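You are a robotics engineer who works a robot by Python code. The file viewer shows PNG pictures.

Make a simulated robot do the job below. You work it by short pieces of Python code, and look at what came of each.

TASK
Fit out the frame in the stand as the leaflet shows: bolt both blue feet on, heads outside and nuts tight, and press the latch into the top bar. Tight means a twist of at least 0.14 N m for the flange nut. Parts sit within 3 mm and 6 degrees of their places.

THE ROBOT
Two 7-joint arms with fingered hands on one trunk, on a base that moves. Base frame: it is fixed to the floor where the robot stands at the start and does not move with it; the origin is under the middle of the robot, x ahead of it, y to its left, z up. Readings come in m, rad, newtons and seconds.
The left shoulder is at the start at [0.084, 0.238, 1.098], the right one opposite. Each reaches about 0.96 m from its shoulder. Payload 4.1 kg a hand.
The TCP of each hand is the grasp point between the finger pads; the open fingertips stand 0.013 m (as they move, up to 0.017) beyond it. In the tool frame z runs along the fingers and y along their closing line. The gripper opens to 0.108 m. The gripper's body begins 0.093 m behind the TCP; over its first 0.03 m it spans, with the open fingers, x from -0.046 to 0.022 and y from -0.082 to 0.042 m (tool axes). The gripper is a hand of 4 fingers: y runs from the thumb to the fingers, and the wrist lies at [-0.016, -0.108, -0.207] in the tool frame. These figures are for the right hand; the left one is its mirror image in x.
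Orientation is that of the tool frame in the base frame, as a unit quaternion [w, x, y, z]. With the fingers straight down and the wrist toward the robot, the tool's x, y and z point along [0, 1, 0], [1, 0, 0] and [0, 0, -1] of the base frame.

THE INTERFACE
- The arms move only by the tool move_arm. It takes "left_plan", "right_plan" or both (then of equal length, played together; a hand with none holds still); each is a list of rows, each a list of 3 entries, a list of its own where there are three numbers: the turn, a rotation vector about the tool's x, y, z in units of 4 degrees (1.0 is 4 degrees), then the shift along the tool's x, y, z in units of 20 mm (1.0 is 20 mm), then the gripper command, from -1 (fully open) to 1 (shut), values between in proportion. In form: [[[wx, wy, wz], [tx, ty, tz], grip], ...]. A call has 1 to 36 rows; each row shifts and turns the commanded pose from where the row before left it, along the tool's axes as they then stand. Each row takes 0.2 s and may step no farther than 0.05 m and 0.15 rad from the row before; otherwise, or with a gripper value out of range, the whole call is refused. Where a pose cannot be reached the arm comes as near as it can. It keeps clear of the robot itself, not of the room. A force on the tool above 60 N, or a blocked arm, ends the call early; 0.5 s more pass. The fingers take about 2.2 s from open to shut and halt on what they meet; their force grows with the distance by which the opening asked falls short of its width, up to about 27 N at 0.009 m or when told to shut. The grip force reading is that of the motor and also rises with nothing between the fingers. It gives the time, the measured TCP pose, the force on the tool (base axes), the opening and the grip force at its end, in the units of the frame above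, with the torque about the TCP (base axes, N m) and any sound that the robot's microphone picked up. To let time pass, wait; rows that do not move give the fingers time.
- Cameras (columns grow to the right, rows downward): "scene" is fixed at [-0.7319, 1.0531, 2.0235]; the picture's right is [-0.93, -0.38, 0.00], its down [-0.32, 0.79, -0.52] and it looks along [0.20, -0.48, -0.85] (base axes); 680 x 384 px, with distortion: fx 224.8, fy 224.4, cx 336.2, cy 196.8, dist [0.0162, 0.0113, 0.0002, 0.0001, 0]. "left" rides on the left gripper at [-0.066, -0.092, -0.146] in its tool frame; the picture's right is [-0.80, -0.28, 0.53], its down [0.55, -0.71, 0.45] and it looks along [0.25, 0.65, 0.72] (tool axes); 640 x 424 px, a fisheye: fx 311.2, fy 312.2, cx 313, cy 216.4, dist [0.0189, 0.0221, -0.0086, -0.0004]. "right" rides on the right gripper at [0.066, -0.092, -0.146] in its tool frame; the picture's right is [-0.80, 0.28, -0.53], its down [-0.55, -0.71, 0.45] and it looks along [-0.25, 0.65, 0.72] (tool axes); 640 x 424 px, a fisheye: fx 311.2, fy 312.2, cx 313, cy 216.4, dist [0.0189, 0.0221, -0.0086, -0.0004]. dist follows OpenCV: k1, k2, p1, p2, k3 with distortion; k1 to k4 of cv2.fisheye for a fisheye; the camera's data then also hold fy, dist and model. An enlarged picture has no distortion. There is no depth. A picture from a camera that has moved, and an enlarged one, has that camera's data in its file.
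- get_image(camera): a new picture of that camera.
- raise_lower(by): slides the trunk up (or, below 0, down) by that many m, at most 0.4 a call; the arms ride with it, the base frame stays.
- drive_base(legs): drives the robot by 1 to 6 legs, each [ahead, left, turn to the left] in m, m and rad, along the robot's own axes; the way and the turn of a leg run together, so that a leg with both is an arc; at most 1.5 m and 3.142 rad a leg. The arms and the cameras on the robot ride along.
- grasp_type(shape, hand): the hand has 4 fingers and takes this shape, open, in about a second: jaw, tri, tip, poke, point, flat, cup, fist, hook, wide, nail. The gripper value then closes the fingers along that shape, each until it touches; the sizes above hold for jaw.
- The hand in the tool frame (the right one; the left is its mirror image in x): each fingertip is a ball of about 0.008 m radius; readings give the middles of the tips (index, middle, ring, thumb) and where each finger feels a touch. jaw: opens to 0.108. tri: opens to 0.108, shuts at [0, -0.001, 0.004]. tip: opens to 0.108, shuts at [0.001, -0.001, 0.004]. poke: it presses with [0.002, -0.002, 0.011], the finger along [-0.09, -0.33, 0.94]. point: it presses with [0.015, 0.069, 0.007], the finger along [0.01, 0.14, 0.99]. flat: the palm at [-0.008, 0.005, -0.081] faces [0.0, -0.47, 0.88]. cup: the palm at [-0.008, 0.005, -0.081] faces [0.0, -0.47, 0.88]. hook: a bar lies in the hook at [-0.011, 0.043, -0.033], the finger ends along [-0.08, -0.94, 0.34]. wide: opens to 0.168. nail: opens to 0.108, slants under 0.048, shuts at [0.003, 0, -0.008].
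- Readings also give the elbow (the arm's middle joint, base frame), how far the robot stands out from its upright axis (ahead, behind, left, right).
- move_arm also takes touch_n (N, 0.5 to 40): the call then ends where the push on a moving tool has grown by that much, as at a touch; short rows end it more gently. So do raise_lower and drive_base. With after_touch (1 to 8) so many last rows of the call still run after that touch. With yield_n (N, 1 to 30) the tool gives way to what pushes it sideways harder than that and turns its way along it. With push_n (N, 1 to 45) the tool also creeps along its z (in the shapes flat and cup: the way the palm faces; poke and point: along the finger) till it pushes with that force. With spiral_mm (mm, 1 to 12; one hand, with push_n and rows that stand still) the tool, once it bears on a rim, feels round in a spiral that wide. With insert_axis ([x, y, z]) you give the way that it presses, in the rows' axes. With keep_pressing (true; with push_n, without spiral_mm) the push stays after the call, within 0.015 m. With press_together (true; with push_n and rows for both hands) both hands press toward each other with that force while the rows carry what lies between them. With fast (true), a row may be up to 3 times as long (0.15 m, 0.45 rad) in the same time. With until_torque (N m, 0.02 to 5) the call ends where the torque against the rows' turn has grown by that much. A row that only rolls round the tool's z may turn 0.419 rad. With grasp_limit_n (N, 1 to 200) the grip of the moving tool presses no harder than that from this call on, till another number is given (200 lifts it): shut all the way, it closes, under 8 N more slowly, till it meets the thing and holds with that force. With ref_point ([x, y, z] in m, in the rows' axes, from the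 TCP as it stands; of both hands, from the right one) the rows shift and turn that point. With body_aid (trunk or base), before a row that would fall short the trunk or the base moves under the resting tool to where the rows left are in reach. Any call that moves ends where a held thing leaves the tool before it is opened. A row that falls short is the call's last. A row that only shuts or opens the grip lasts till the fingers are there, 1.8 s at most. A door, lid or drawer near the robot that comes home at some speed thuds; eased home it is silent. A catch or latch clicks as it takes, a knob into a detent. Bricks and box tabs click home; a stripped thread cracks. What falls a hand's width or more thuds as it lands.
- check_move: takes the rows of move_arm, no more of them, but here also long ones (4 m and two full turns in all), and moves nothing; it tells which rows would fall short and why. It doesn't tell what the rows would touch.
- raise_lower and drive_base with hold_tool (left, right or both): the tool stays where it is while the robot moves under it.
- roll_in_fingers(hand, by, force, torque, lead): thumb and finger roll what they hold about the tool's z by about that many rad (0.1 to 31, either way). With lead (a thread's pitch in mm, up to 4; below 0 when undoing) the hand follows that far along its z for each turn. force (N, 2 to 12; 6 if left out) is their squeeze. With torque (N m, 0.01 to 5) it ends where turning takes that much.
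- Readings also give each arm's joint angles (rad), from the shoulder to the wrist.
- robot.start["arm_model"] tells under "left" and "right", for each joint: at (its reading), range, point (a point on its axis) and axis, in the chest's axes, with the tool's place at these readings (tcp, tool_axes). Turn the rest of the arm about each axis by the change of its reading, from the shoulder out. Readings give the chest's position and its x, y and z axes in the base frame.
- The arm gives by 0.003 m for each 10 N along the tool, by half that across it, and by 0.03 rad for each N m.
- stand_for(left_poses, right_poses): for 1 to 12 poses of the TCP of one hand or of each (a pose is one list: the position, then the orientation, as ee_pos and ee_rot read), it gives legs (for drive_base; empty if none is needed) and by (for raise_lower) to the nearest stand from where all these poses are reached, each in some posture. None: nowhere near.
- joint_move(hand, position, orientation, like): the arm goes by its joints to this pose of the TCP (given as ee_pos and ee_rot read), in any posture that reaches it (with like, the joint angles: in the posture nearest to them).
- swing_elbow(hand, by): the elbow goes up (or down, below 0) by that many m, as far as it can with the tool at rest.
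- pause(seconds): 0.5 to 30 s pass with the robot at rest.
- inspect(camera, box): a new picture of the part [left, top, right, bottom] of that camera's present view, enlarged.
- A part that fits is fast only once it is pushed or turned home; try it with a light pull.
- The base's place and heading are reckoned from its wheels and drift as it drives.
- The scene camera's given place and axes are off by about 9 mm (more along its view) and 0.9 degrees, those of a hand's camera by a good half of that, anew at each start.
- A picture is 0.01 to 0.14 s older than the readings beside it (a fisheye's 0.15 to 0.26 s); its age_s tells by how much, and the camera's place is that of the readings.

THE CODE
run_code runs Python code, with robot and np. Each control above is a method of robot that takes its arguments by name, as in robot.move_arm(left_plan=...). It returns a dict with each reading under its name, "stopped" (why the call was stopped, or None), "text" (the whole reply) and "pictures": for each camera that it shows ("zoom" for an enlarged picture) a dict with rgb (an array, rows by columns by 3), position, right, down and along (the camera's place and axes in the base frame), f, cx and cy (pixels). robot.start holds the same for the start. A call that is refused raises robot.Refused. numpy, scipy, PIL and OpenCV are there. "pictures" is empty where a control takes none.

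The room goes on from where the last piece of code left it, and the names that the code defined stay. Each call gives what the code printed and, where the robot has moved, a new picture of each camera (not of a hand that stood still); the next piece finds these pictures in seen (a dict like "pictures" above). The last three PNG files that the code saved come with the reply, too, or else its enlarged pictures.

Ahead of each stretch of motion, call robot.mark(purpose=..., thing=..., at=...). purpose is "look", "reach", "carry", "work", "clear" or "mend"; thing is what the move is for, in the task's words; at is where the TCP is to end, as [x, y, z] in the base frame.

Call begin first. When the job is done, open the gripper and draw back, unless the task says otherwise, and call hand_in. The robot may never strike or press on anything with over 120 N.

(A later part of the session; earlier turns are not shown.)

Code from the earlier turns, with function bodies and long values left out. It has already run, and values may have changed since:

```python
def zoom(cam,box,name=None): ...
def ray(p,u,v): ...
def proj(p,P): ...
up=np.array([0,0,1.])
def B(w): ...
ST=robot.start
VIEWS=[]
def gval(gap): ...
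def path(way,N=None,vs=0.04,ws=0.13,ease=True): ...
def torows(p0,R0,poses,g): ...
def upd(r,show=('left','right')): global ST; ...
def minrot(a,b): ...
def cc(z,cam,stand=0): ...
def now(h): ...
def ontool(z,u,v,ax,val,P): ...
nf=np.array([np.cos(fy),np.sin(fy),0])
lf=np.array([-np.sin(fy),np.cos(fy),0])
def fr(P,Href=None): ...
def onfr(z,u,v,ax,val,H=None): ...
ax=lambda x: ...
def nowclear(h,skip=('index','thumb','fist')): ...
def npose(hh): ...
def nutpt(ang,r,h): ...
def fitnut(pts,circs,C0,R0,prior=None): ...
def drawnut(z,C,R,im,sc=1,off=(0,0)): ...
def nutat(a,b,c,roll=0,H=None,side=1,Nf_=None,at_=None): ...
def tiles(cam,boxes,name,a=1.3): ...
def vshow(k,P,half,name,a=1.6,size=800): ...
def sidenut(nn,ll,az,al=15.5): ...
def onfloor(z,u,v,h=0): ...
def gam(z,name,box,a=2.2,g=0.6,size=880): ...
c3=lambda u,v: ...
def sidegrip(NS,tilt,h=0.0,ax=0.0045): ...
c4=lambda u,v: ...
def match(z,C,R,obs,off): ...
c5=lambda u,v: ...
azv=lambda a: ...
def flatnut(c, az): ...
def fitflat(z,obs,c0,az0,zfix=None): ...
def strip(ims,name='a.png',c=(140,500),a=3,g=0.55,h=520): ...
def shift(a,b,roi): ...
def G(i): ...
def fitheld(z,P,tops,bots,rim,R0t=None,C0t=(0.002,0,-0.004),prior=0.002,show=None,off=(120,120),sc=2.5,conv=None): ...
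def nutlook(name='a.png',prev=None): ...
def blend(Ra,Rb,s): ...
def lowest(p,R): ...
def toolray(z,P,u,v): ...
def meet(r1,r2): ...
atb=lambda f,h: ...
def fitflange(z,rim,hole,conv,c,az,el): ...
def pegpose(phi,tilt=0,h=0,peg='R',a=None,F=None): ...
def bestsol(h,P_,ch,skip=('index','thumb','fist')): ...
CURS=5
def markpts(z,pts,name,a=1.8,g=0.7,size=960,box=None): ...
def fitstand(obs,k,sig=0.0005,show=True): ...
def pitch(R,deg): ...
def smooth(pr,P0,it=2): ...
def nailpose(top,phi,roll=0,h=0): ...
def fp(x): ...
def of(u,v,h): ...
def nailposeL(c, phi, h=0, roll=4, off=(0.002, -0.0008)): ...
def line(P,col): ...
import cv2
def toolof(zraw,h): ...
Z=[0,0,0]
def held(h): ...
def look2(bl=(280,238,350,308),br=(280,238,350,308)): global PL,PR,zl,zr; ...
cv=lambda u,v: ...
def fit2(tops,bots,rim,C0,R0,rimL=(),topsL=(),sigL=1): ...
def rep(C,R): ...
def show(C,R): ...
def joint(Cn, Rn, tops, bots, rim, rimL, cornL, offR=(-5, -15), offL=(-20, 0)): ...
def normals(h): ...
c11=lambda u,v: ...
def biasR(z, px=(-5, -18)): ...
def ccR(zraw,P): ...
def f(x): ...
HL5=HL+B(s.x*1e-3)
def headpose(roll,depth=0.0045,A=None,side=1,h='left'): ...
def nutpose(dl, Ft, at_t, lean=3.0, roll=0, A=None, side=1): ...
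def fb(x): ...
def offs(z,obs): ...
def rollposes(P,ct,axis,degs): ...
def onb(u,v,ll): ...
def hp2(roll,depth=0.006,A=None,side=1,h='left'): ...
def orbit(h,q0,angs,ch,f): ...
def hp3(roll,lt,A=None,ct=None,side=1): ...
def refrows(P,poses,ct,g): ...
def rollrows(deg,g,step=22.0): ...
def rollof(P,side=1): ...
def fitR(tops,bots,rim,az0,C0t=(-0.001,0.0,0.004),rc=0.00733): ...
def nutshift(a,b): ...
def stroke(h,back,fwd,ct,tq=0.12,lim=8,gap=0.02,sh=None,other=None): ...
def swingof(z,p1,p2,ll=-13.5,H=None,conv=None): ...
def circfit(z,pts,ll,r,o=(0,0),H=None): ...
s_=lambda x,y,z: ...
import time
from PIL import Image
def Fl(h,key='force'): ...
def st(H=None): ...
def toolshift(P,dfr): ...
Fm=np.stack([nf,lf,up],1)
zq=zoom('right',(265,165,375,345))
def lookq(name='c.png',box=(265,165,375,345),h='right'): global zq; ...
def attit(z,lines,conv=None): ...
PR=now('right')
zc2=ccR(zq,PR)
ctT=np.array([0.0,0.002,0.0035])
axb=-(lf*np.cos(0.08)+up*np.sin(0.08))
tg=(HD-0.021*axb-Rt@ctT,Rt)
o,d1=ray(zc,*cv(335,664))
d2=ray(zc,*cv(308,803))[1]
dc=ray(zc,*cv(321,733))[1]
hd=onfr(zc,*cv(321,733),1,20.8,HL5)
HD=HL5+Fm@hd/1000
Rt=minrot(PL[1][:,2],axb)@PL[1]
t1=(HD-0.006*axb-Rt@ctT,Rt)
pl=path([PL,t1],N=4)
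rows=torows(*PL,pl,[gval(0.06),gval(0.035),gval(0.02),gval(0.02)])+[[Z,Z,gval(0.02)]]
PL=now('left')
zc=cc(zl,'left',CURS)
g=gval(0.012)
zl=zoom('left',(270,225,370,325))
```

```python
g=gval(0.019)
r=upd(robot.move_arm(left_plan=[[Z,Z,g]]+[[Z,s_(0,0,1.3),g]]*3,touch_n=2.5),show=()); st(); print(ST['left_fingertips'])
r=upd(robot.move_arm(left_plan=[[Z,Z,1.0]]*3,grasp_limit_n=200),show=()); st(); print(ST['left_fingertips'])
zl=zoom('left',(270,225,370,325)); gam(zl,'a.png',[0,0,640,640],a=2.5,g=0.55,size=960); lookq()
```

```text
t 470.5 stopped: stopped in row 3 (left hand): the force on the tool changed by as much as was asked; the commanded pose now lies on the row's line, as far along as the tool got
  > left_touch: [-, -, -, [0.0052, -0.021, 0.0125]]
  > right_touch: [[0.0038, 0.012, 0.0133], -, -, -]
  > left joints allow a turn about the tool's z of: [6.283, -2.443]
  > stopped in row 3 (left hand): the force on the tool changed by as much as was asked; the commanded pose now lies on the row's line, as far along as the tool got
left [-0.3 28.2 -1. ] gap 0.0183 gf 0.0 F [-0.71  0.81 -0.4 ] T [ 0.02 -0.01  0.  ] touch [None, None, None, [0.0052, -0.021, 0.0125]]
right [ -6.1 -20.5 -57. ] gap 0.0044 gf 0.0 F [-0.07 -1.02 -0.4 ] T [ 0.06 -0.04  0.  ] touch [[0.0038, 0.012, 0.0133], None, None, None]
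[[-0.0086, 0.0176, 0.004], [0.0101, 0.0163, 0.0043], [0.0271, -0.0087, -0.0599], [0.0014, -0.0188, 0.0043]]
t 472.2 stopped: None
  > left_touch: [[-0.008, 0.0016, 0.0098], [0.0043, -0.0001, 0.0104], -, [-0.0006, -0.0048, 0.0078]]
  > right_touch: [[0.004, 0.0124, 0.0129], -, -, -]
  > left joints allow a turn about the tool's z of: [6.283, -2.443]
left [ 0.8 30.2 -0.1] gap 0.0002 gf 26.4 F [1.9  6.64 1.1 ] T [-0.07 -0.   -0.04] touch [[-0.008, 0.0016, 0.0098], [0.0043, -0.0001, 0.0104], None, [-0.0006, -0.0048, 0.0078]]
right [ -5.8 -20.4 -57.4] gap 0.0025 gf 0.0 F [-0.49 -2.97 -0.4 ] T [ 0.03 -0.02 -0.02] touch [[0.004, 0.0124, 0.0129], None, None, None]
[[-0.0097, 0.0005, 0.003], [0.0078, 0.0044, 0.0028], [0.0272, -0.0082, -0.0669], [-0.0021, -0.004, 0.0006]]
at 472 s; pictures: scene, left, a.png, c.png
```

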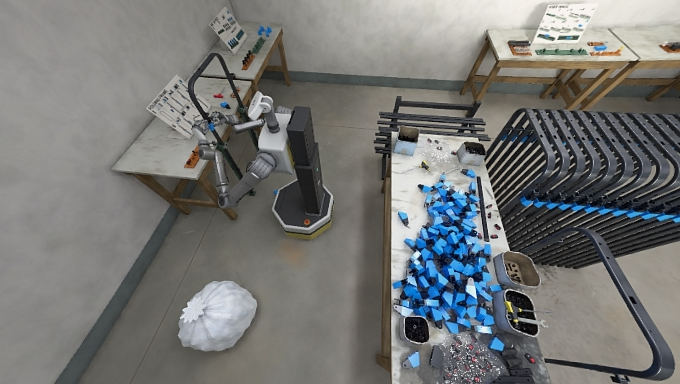

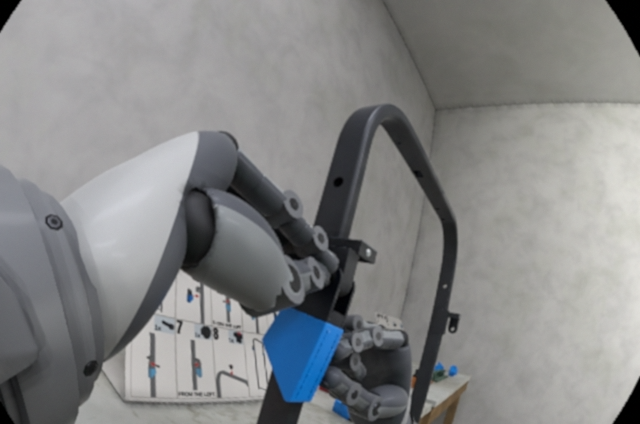

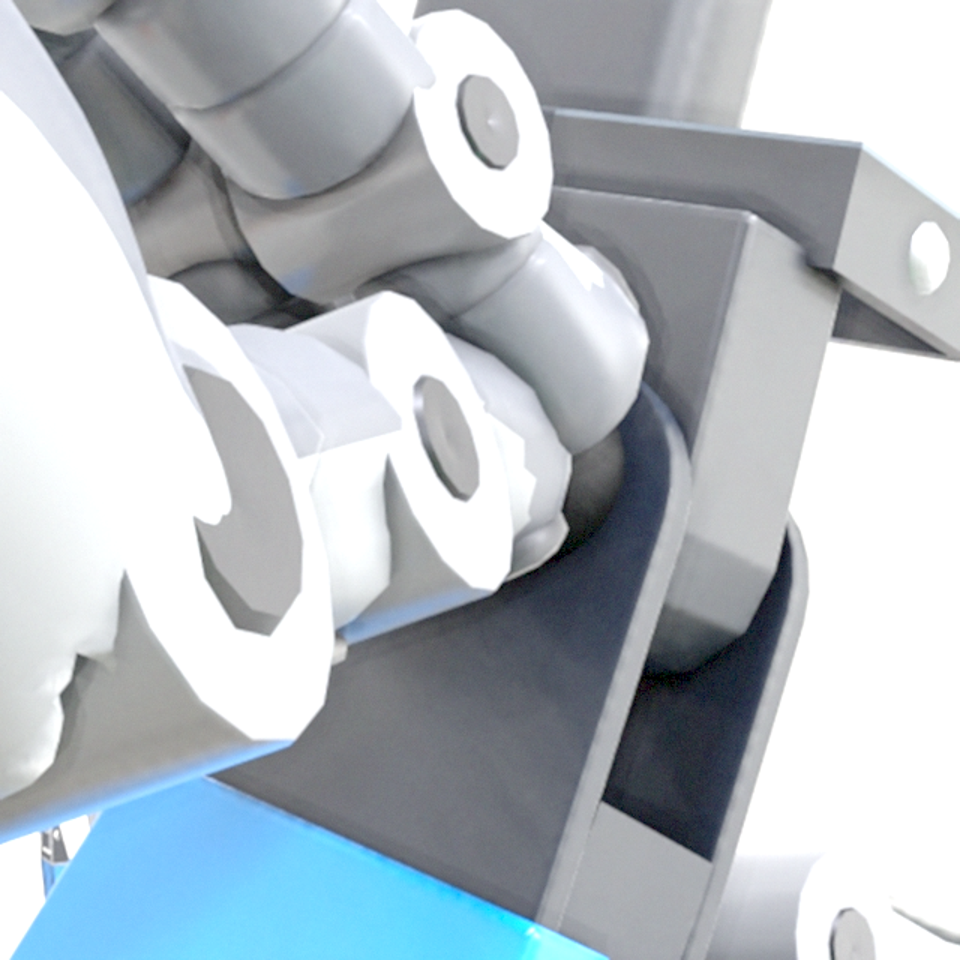

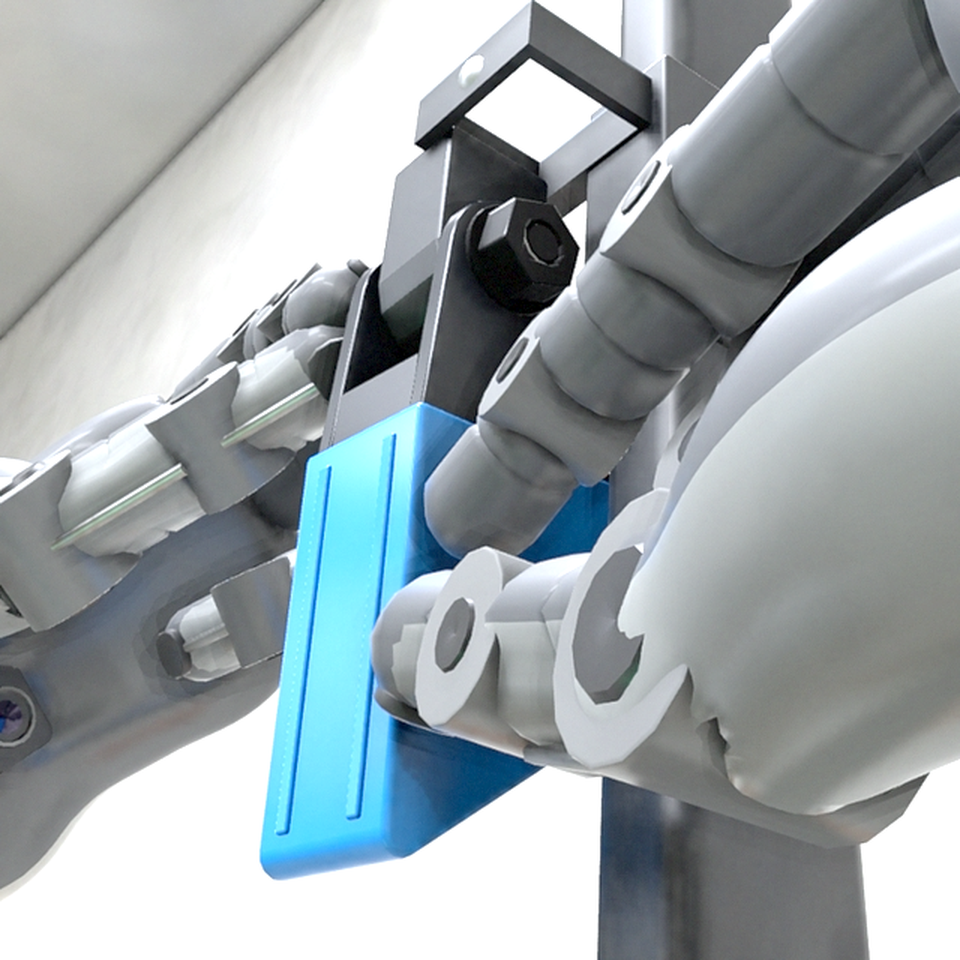

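```python
print(len(VIEWS), type(VIEWS))
Pk=B((0.80,-0.58,0.765)); best=[]
it=VIEWS.items() if isinstance(VIEWS,dict) else enumerate(VIEWS)
for k,v in it:
    try:
        print(k,type(v), (list(v.keys()) if isinstance(v,dict) else [type(x) for x in v]))
    except Exception as e: print(k,e)
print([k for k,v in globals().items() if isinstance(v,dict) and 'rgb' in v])
```

```text
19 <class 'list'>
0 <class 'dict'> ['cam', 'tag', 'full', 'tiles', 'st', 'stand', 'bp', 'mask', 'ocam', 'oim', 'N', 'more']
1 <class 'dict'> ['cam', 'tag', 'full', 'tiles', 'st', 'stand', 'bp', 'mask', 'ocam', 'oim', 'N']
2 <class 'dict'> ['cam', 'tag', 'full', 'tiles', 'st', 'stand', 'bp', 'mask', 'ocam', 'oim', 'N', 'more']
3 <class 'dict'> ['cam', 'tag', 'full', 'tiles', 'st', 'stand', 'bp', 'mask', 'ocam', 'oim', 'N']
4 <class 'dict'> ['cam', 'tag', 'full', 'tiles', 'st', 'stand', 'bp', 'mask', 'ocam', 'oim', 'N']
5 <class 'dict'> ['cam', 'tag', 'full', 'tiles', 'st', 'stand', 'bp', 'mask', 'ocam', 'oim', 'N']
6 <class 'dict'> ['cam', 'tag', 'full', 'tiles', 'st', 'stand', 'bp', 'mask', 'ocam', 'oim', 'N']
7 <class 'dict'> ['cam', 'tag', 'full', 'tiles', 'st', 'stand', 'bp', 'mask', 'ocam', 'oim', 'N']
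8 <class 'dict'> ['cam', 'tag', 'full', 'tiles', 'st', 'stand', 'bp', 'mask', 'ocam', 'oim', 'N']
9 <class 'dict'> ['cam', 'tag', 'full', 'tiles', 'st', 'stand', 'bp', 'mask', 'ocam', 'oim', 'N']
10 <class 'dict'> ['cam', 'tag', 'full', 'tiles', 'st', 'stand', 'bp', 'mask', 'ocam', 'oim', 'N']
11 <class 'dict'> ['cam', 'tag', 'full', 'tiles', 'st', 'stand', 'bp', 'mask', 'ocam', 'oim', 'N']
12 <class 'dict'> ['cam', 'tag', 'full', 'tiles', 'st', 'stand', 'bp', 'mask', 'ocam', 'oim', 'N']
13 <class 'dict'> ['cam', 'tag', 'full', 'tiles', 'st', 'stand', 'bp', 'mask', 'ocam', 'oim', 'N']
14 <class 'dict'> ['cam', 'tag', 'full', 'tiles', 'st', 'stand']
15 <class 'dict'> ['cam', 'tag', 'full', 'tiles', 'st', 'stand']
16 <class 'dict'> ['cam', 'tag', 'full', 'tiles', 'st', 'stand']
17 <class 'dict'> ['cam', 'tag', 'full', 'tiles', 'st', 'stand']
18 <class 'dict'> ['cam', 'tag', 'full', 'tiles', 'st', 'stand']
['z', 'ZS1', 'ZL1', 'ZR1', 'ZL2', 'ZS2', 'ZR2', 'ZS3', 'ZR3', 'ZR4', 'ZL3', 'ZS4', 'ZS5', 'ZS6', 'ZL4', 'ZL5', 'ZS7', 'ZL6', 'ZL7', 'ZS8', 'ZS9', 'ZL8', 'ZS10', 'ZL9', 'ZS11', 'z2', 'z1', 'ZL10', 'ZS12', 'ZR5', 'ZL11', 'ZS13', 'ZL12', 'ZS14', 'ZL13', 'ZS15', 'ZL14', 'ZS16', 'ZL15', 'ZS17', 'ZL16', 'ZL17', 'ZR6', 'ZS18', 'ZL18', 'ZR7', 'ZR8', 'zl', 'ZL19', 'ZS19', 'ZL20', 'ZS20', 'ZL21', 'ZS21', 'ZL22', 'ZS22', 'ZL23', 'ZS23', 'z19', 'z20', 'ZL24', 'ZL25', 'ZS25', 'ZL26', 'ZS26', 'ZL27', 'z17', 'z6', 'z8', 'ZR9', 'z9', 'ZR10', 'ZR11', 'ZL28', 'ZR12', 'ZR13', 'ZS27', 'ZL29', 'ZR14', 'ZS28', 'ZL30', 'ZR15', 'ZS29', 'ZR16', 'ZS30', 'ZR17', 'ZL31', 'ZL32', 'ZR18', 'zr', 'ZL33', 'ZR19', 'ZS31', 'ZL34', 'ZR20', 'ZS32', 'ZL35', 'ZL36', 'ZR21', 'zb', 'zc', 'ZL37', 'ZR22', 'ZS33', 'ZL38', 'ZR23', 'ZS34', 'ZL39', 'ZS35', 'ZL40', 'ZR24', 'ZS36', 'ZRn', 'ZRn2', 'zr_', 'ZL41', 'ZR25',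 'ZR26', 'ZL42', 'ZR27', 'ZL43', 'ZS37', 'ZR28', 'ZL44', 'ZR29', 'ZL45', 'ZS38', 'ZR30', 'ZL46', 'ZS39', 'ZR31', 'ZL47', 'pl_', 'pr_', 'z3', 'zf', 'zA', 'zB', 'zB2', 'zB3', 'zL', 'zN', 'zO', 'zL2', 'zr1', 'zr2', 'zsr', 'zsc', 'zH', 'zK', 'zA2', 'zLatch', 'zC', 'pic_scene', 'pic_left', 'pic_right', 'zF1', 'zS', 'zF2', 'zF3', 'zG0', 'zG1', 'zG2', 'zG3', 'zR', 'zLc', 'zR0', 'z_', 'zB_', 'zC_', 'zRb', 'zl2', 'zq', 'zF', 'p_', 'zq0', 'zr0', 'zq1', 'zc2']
at 472 s; pictures: none, as the robot has not moved
```

```python
for i,v in enumerate(VIEWS):
    p=cc(v['full'],v['cam'],v['stand']) if v['cam']!='scene' else None
    if p is None: continue
    for nm,P in (('key',B((0.86,-0.58,0.765))),('span',B((0.725,-0.59,0.765)))):
        u,vv=proj(p,P)[0]; d=np.linalg.norm(P-p['position']); front=(P-p['position'])@p['along']>0
        if front and 0<u<640 and 0<vv<424: print(i,v['cam'],v['tag'],nm,round(u),round(vv),round(d,2),len(v['tiles']))
```

```text
1 right start key 372 172 0.7 12
1 right start span 379 225 0.62 12
4 right turned key 403 93 0.67 12
4 right turned span 420 149 0.59 12
6 left carry key 417 263 1.03 12
6 left carry span 442 296 1.0 12
7 right pre foot2 key 258 267 0.57 12
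7 right pre foot2 span 242 244 0.45 12
8 right S1 pre foot2 key 243 256 0.47 12
8 right S1 pre foot2 span 230 196 0.36 12
9 left S1 carry key 439 290 1.01 12
9 left S1 carry span 459 326 0.96 12
10 right above foot2 key 297 181 0.38 12
10 right above foot2 span 308 102 0.27 12
11 left S2 carry key 476 300 1.28 12
11 left S2 carry span 494 328 1.25 12
13 left parked key 515 374 1.21 12
13 left parked span 530 409 1.18 12
14 right floor look key 580 163 0.73 12
14 right floor look span 605 212 0.65 12
16 left S3 left key 277 242 0.67 12
16 left S3 left span 271 287 0.57 12
17 right S5 below table key 456 210 0.95 12
17 right S5 below table span 485 243 0.91 12
18 right above nut L key 566 369 0.86 12
at 472 s; pictures: none, as the robot has not moved
```

```python
def retile(i,P,half_deg,name,size=900):
    v=VIEWS[i]; base=cc(v['full'],v['cam'],v['stand']); o=base['position']; al=(P-o)/np.linalg.norm(P-o)
    rt=np.cross(al,up); rt/=np.linalg.norm(rt); dn=np.cross(al,rt); f=size/2/np.tan(np.radians(half_deg))
    uu,vv=np.meshgrid(np.arange(size),np.arange(size)); D=(uu[...,None]-size/2)/f*rt+(vv[...,None]-size/2)/f*dn+al
    pts=o+D.reshape(-1,3); out=np.zeros((size*size,3),np.uint8); bestd=np.full(size*size,9e9)
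    for t in v['tiles']:
        t=t if isinstance(t,dict) else t[-1]
        q=cc(t,v['cam'],v['stand']); uv=proj(q,pts); H_,W_=q['rgb'].shape[:2]
        ok=((pts-q['position'])@q['along']>0)&(uv[:,0]>0)&(uv[:,0]<W_-1)&(uv[:,1]>0)&(uv[:,1]<H_-1); d=np.hypot(uv[:,0]-W_/2,uv[:,1]-H_/2); ok&=d<bestd
        im=cv2.remap(q['rgb'],uv[:,0].reshape(size,size).astype('f4'),uv[:,1].reshape(size,size).astype('f4'),cv2.INTER_CUBIC).reshape(-1,3)
        out[ok]=im[ok]; bestd[ok]=d[ok]
    out=out.reshape(size,size,3); Image.fromarray(out).save(name)
    return dict(rgb=out,position=o,right=rt,down=dn,along=al,f=f,cx=size/2,cy=size/2)
T10=retile(10,B((0.80,-0.58,0.765)),24,'a.png'); T8=retile(8,B((0.80,-0.58,0.765)),20,'b.png')
```

```text
at 472 s; pictures: a.png, b.png
```

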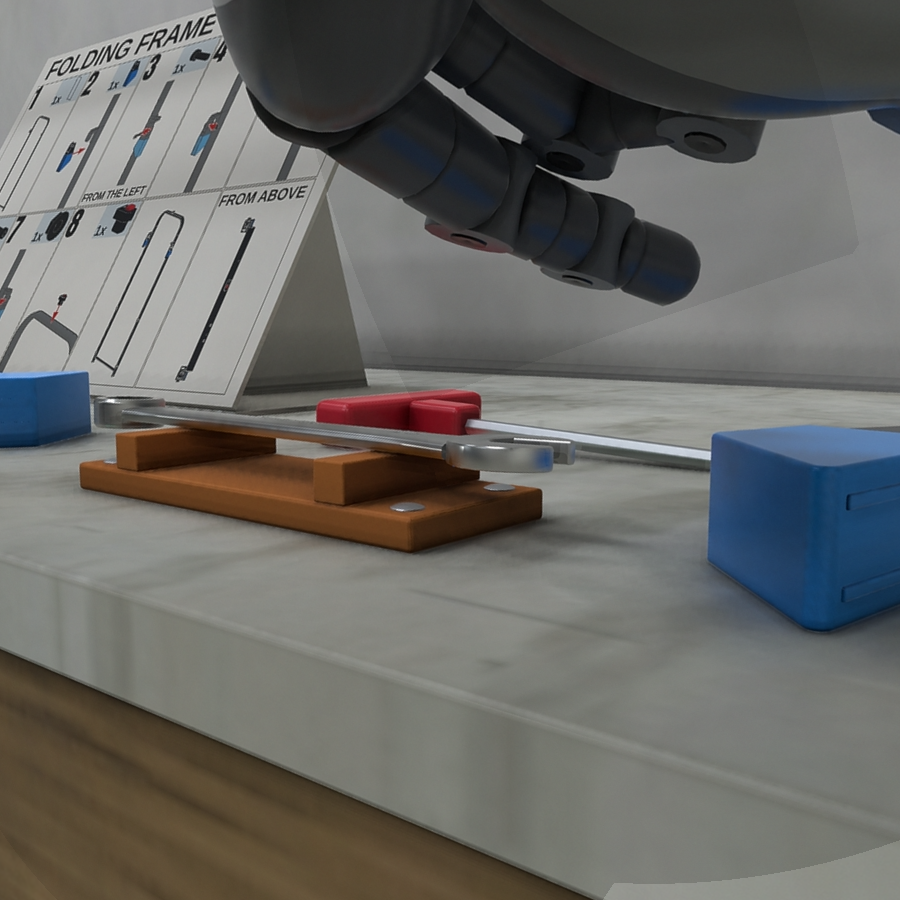

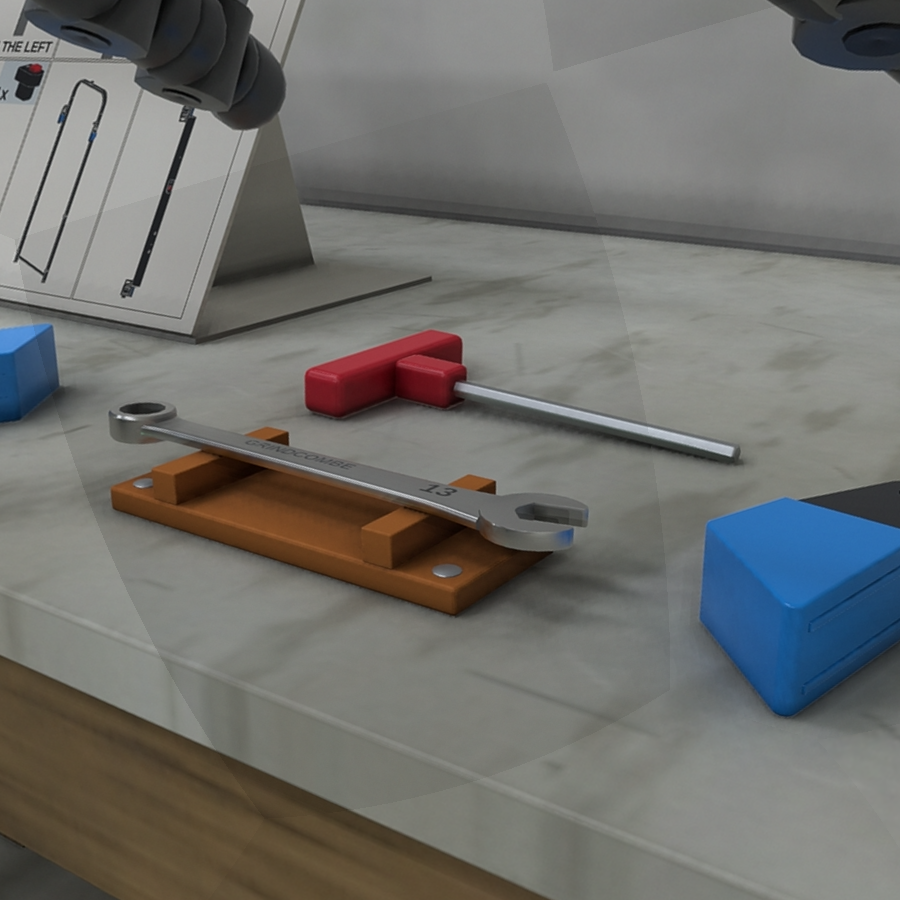

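```python
PL=now('left'); PR=now('right')
robot.mark(purpose='mend',thing='bolt',at=(np.array(ST['left_ee_pos'])+0.008*lf).tolist())
dr=toolshift(PR,(0,-9,0)); dr2=toolshift(PR,(6,-1,0))
r=upd(robot.move_arm(left_plan=[[Z,s_(0,0,-3),gval(0.03)],[Z,s_(0,0,-5),gval(0.03)],[Z,s_(0,0,-3),gval(0.03)]],right_plan=[[Z,s_(*(dr/2)),gval(0.004)]]*2+[[Z,s_(*dr2),gval(0.004)]]),show=())
r=upd(robot.grasp_type(shape='nail',hand='left'),show=()); st()
PL=now('left'); PR=now('right'); zl=zoom('left',(270,225,370,325)); gam(zl,'a.png',[0,0,640,640],a=2.5,g=0.55,size=960); lookq()
```

```text
t 473.2 stopped: None
  > left joints allow a turn about the tool's z of: [6.283, -2.443]
  > right joints allow a turn about the tool's z of: [4.189, -5.236]
t 474.1 stopped: None
left [-0.1 38.7  1.2] gap 0.1026 gf 0.0 F [-1.39 -0.56 -0.6 ] T [ 0.01 -0.04 -0.03] touch None
right [  0.8 -29.4 -57.7] gap 0.0019 gf 0.0 F [ 0.05  0.19 -0.2 ] T [-0.03 -0.03  0.02] touch None
at 474 s; pictures: scene, right, left, a.png, c.png
```

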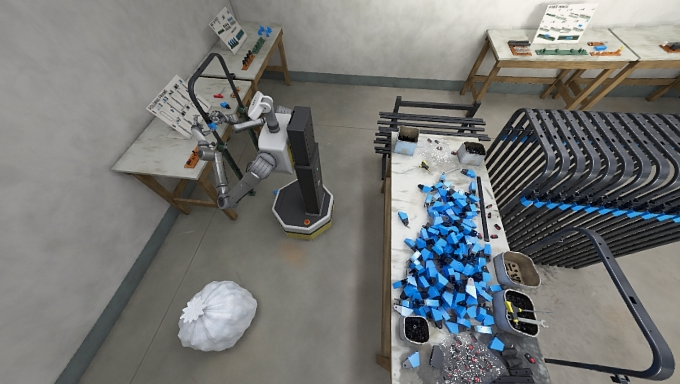

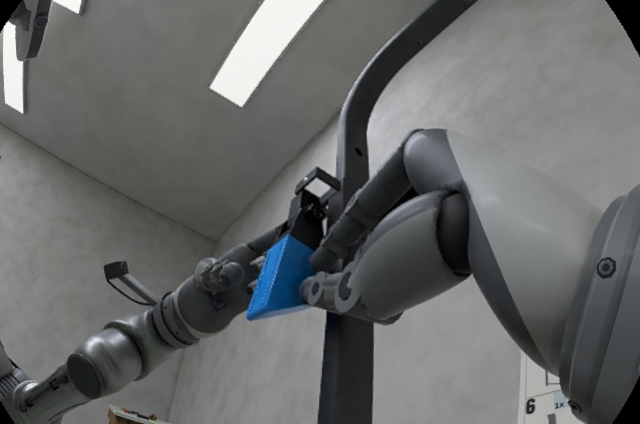

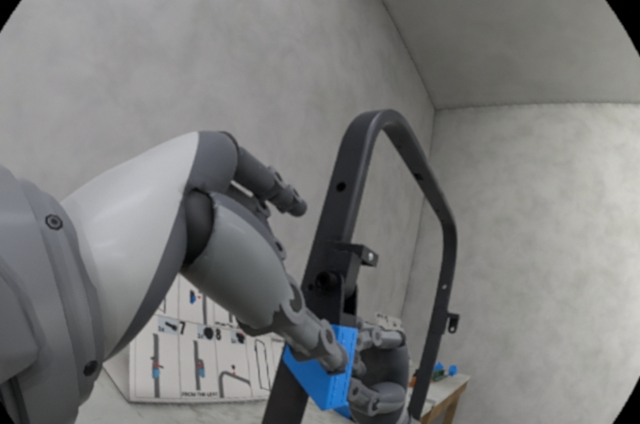

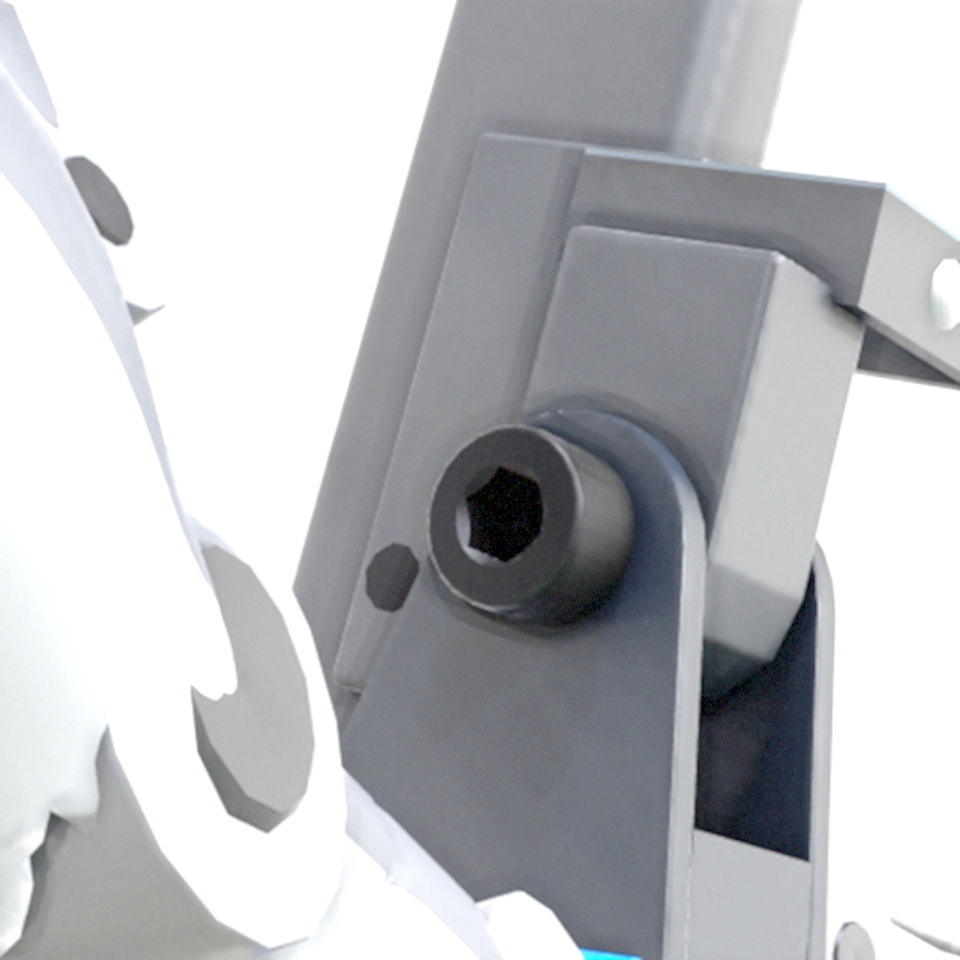

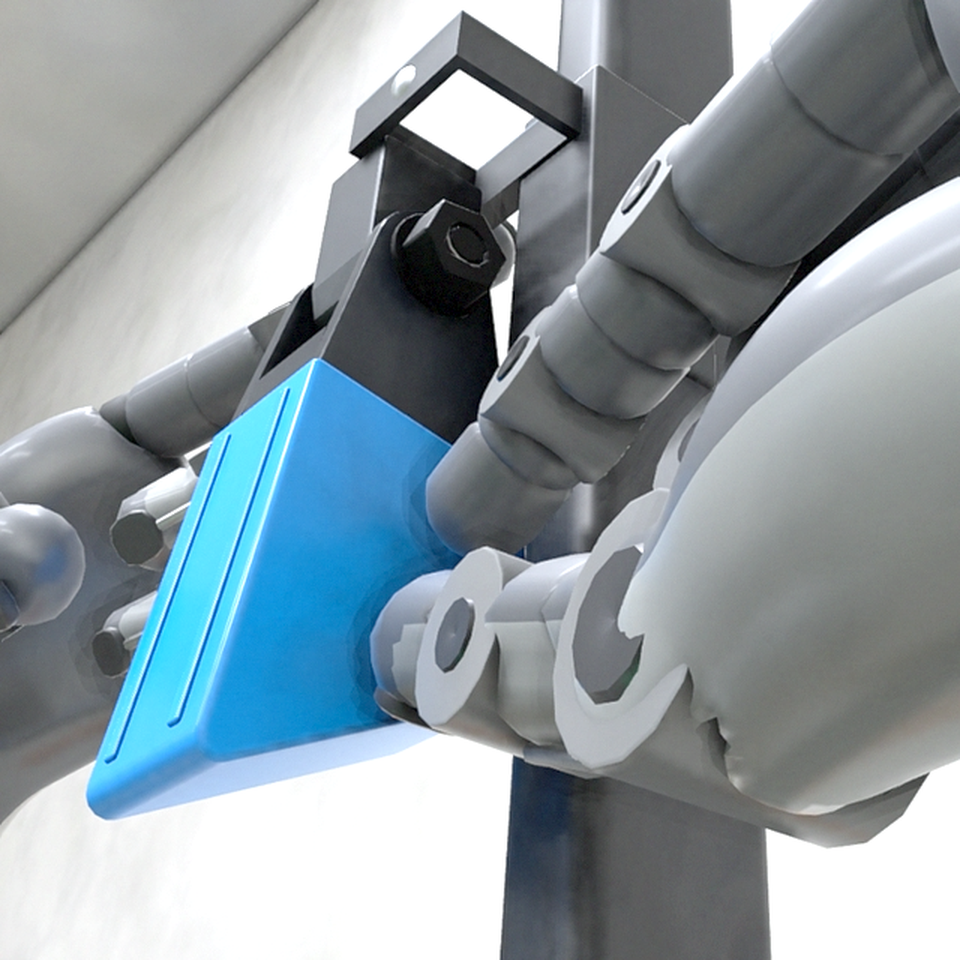

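```python
time.sleep(1.0)
lookq('b.png'); r=robot.get_image(camera='right'); print(r.get('t'))
```

```text
None
at 474 s; pictures: b.png
```

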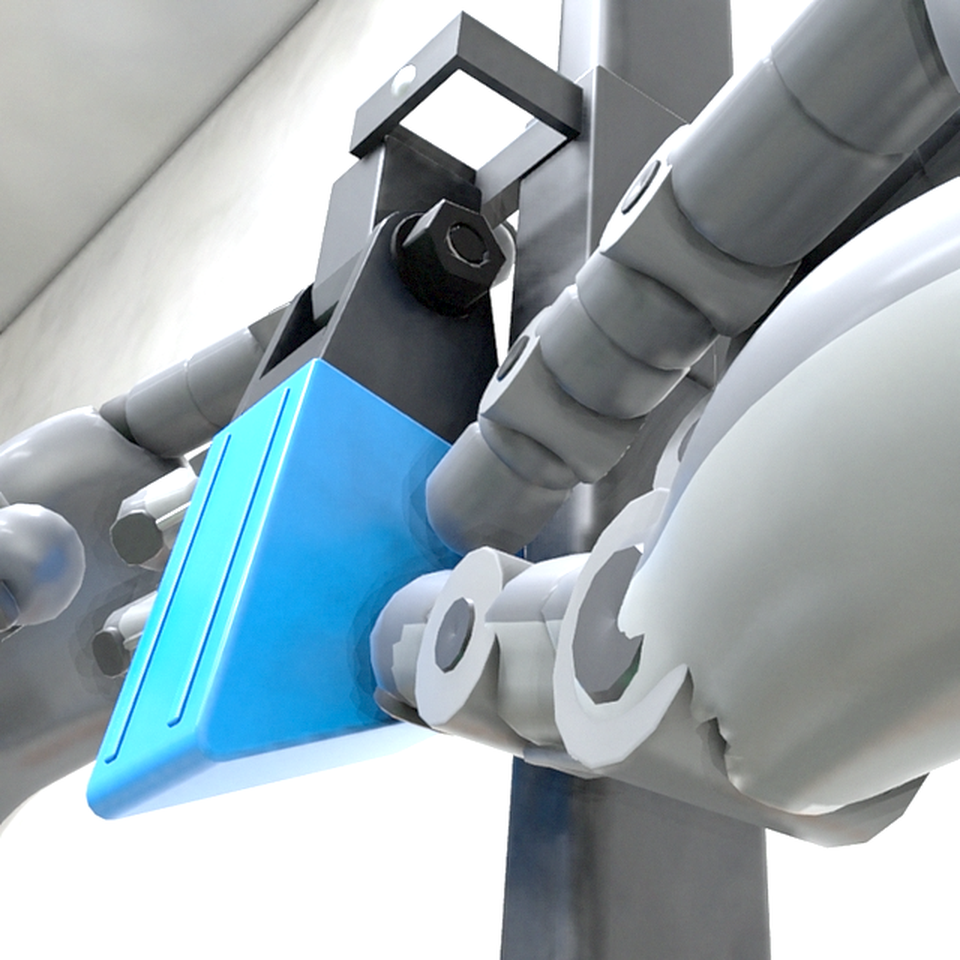

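```python
zc2=ccR(zq,PR)
w=attit(zc2,[(2,(290,387),(175,724)),(2,(230,435),(108,762)),(1,(316,359),(215,437)),(1,(290,387),(230,435)),(1,(175,724),(108,762)),(0,(316,359),(445,441))])
zc=cc(zl,'left',CURS)
for ll in (19,20,21,22): print(onfr(zc,*cv(504,519),1,ll,HL5).round(1))
HD=HL5+Fm@onfr(zc,*cv(504,519),1,20.5,HL5)/1000
robot.mark(purpose='reach',thing='bolt',at=(np.array(ST['left_ee_pos'])-0.017*lf).tolist())
axb=-(lf*np.cos(0.04)+up*np.sin(0.04))
Rt=minrot(PL[1][:,2],axb)@PL[1]; ctN=np.array([-0.0018,0.0,-0.0005])
t1=(HD-0.004*axb-Rt@ctN,Rt)
pl=path([PL,t1],N=4)
rows=torows(*PL,pl,[gval(0.06),gval(0.03),gval(0.012),gval(0.012)])+[[Z,Z,gval(0.012)]]
r=upd(robot.move_arm(left_plan=rows),show=()); st()
PL=now('left'); zl=zoom('left',(270,225,370,325)); gam(zl,'a.png',[0,0,640,640],a=2.5,g=0.55,size=960); lookq(); print(fr(PL[0],HL5), (PL[1].T@(HD-PL[0])*1000).round(1), ST['left_fingertips'])
```

```text
swing(+ to leg) -7.2  tilt about n 0.6  yaw -0.4 res [-0.57  0.62 -0.37  0.45  0.06  0.09]
[ 1.4 19.  -2.4]
[ 0.8 20.  -2.5]
[ 0.1 21.  -2.6]
[-0.6 22.  -2.7]
t 475.6 stopped: None
  > left joints allow a turn about the tool's z of: [6.283, -2.443]
left [ 1.6 25.5 -3.2] gap 0.043 gf 0.1 F [-0.47  0.54  0.9 ] T [ 0.02 -0.01  0.  ] touch None
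right [  0.8 -29.5 -57.7] gap 0.0019 gf 0.0 F [ 0.76 -0.62  0.5 ] T [-0.01  0.02 -0.02] touch None
[ 2.1 24.6 -2.6] [-1.5 -0.9  4.1] [[-0.001, 0.0245, -0.0076], [0.01, -0.0041, -0.0501], [0.028, -0.0078, -0.0604], [0.0012, -0.0259, -0.0084]]
at 476 s; pictures: scene, left, a.png, c.png
```

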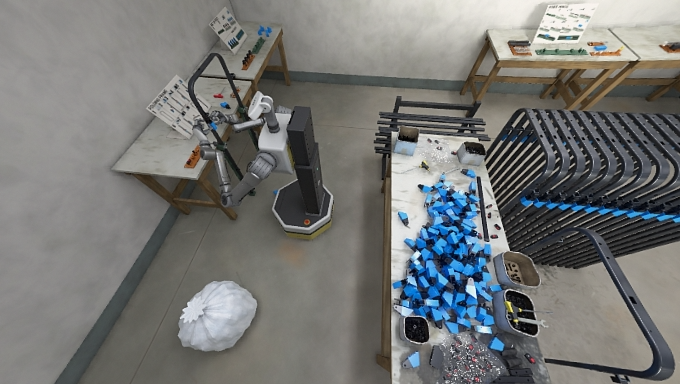

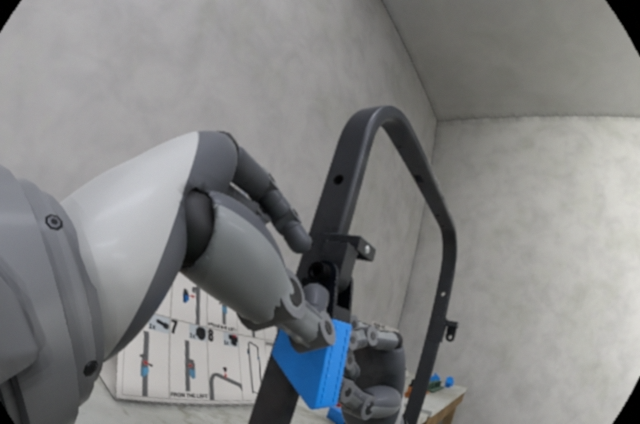

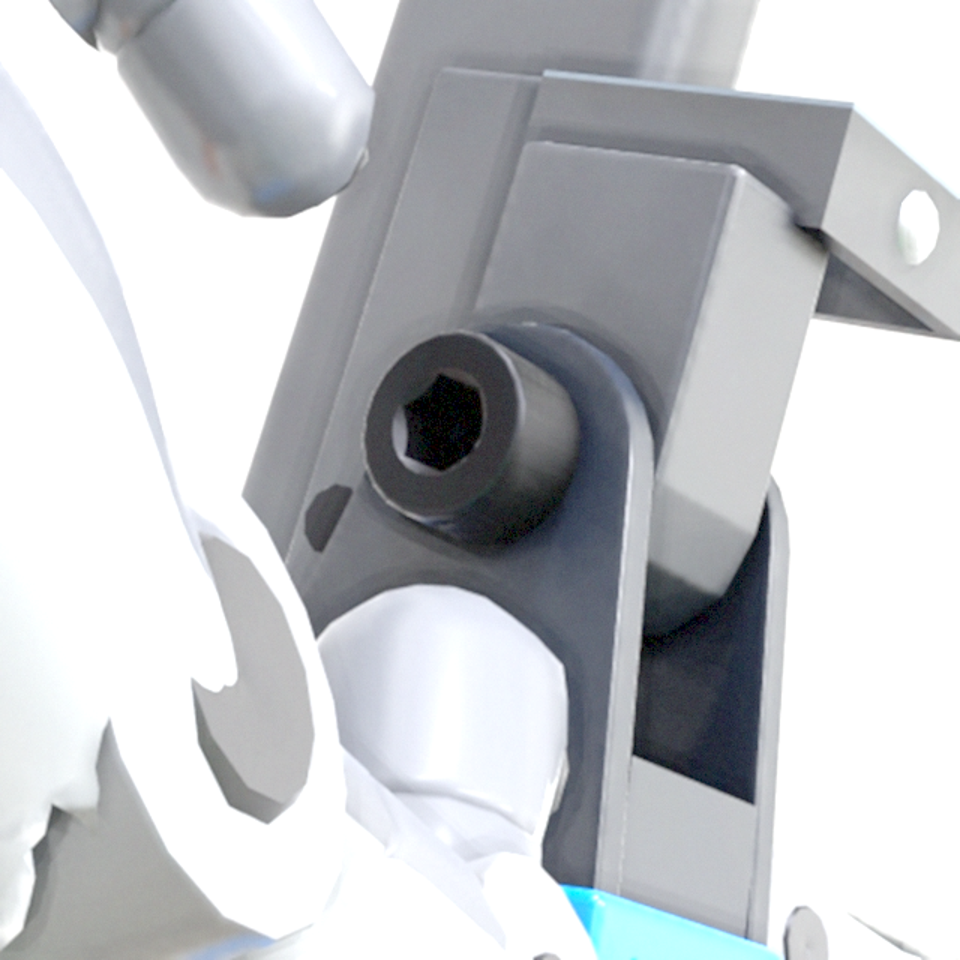

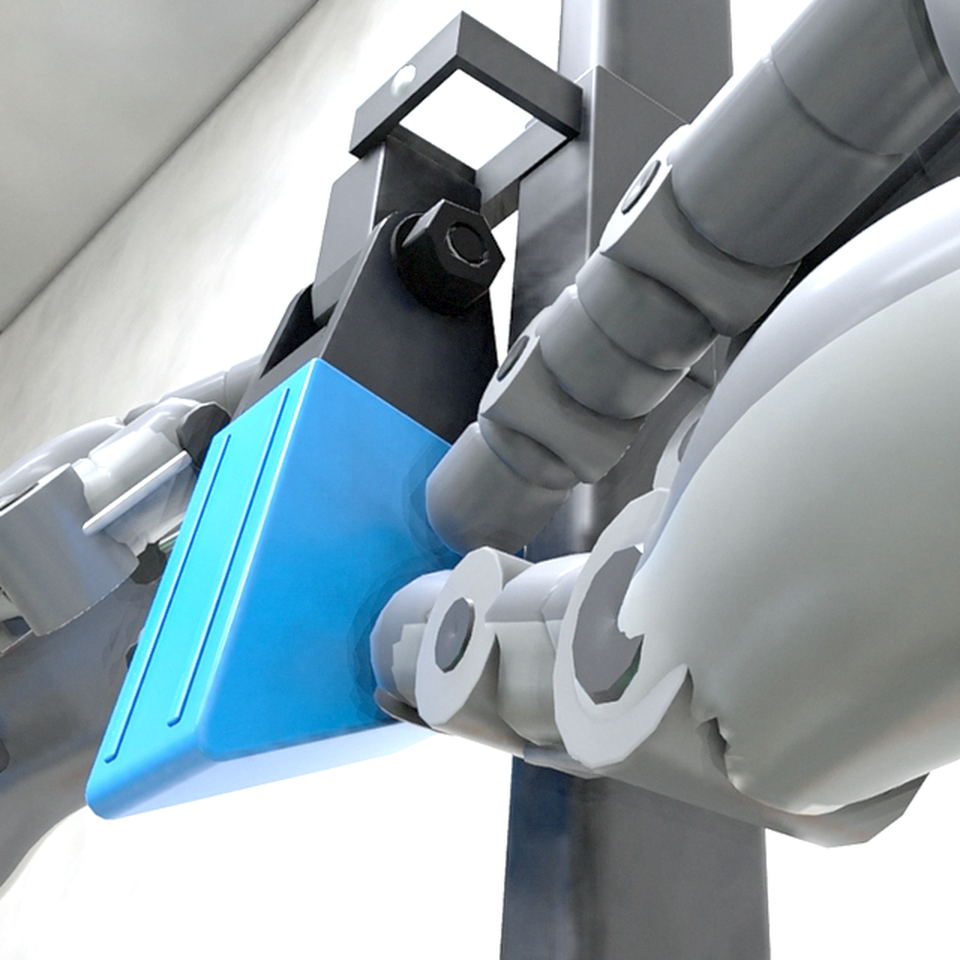

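```python
robot.mark(purpose='work',thing='blue foot',at=ST['right_ee_pos'])
d=toolshift(PR,(0.05,1,0))
r=upd(robot.move_arm(right_plan=[[Z,s_(*(d*4)),gval(0.002)]]*2+[[Z,s_(*(d*2)),gval(0.002)]]+[[Z,Z,gval(0.002)]]*3,push_n=11,keep_pressing=True),show=()); st()
PL=now('left'); zl=zoom('left',(270,225,370,325)); gam(zl,'a.png',[0,0,640,640],a=2.5,g=0.55,size=960); lookq()
```

```text
t 477.8 stopped: None
  > right joints allow a turn about the tool's z of: [4.189, -5.236]
left [ 1.5 23.2 -2.5] gap 0.0109 gf 0.1 F [0.37 0.21 0.5 ] T [ 0.01 -0.02  0.03] touch None
right [  1.9 -19.2 -57.2] gap 0.0 gf 26.9 F [ -0.59 -13.31   1.3 ] T [ 0.15 -0.02  0.05] touch None
at 478 s; pictures: scene, right, left, a.png, c.png
```

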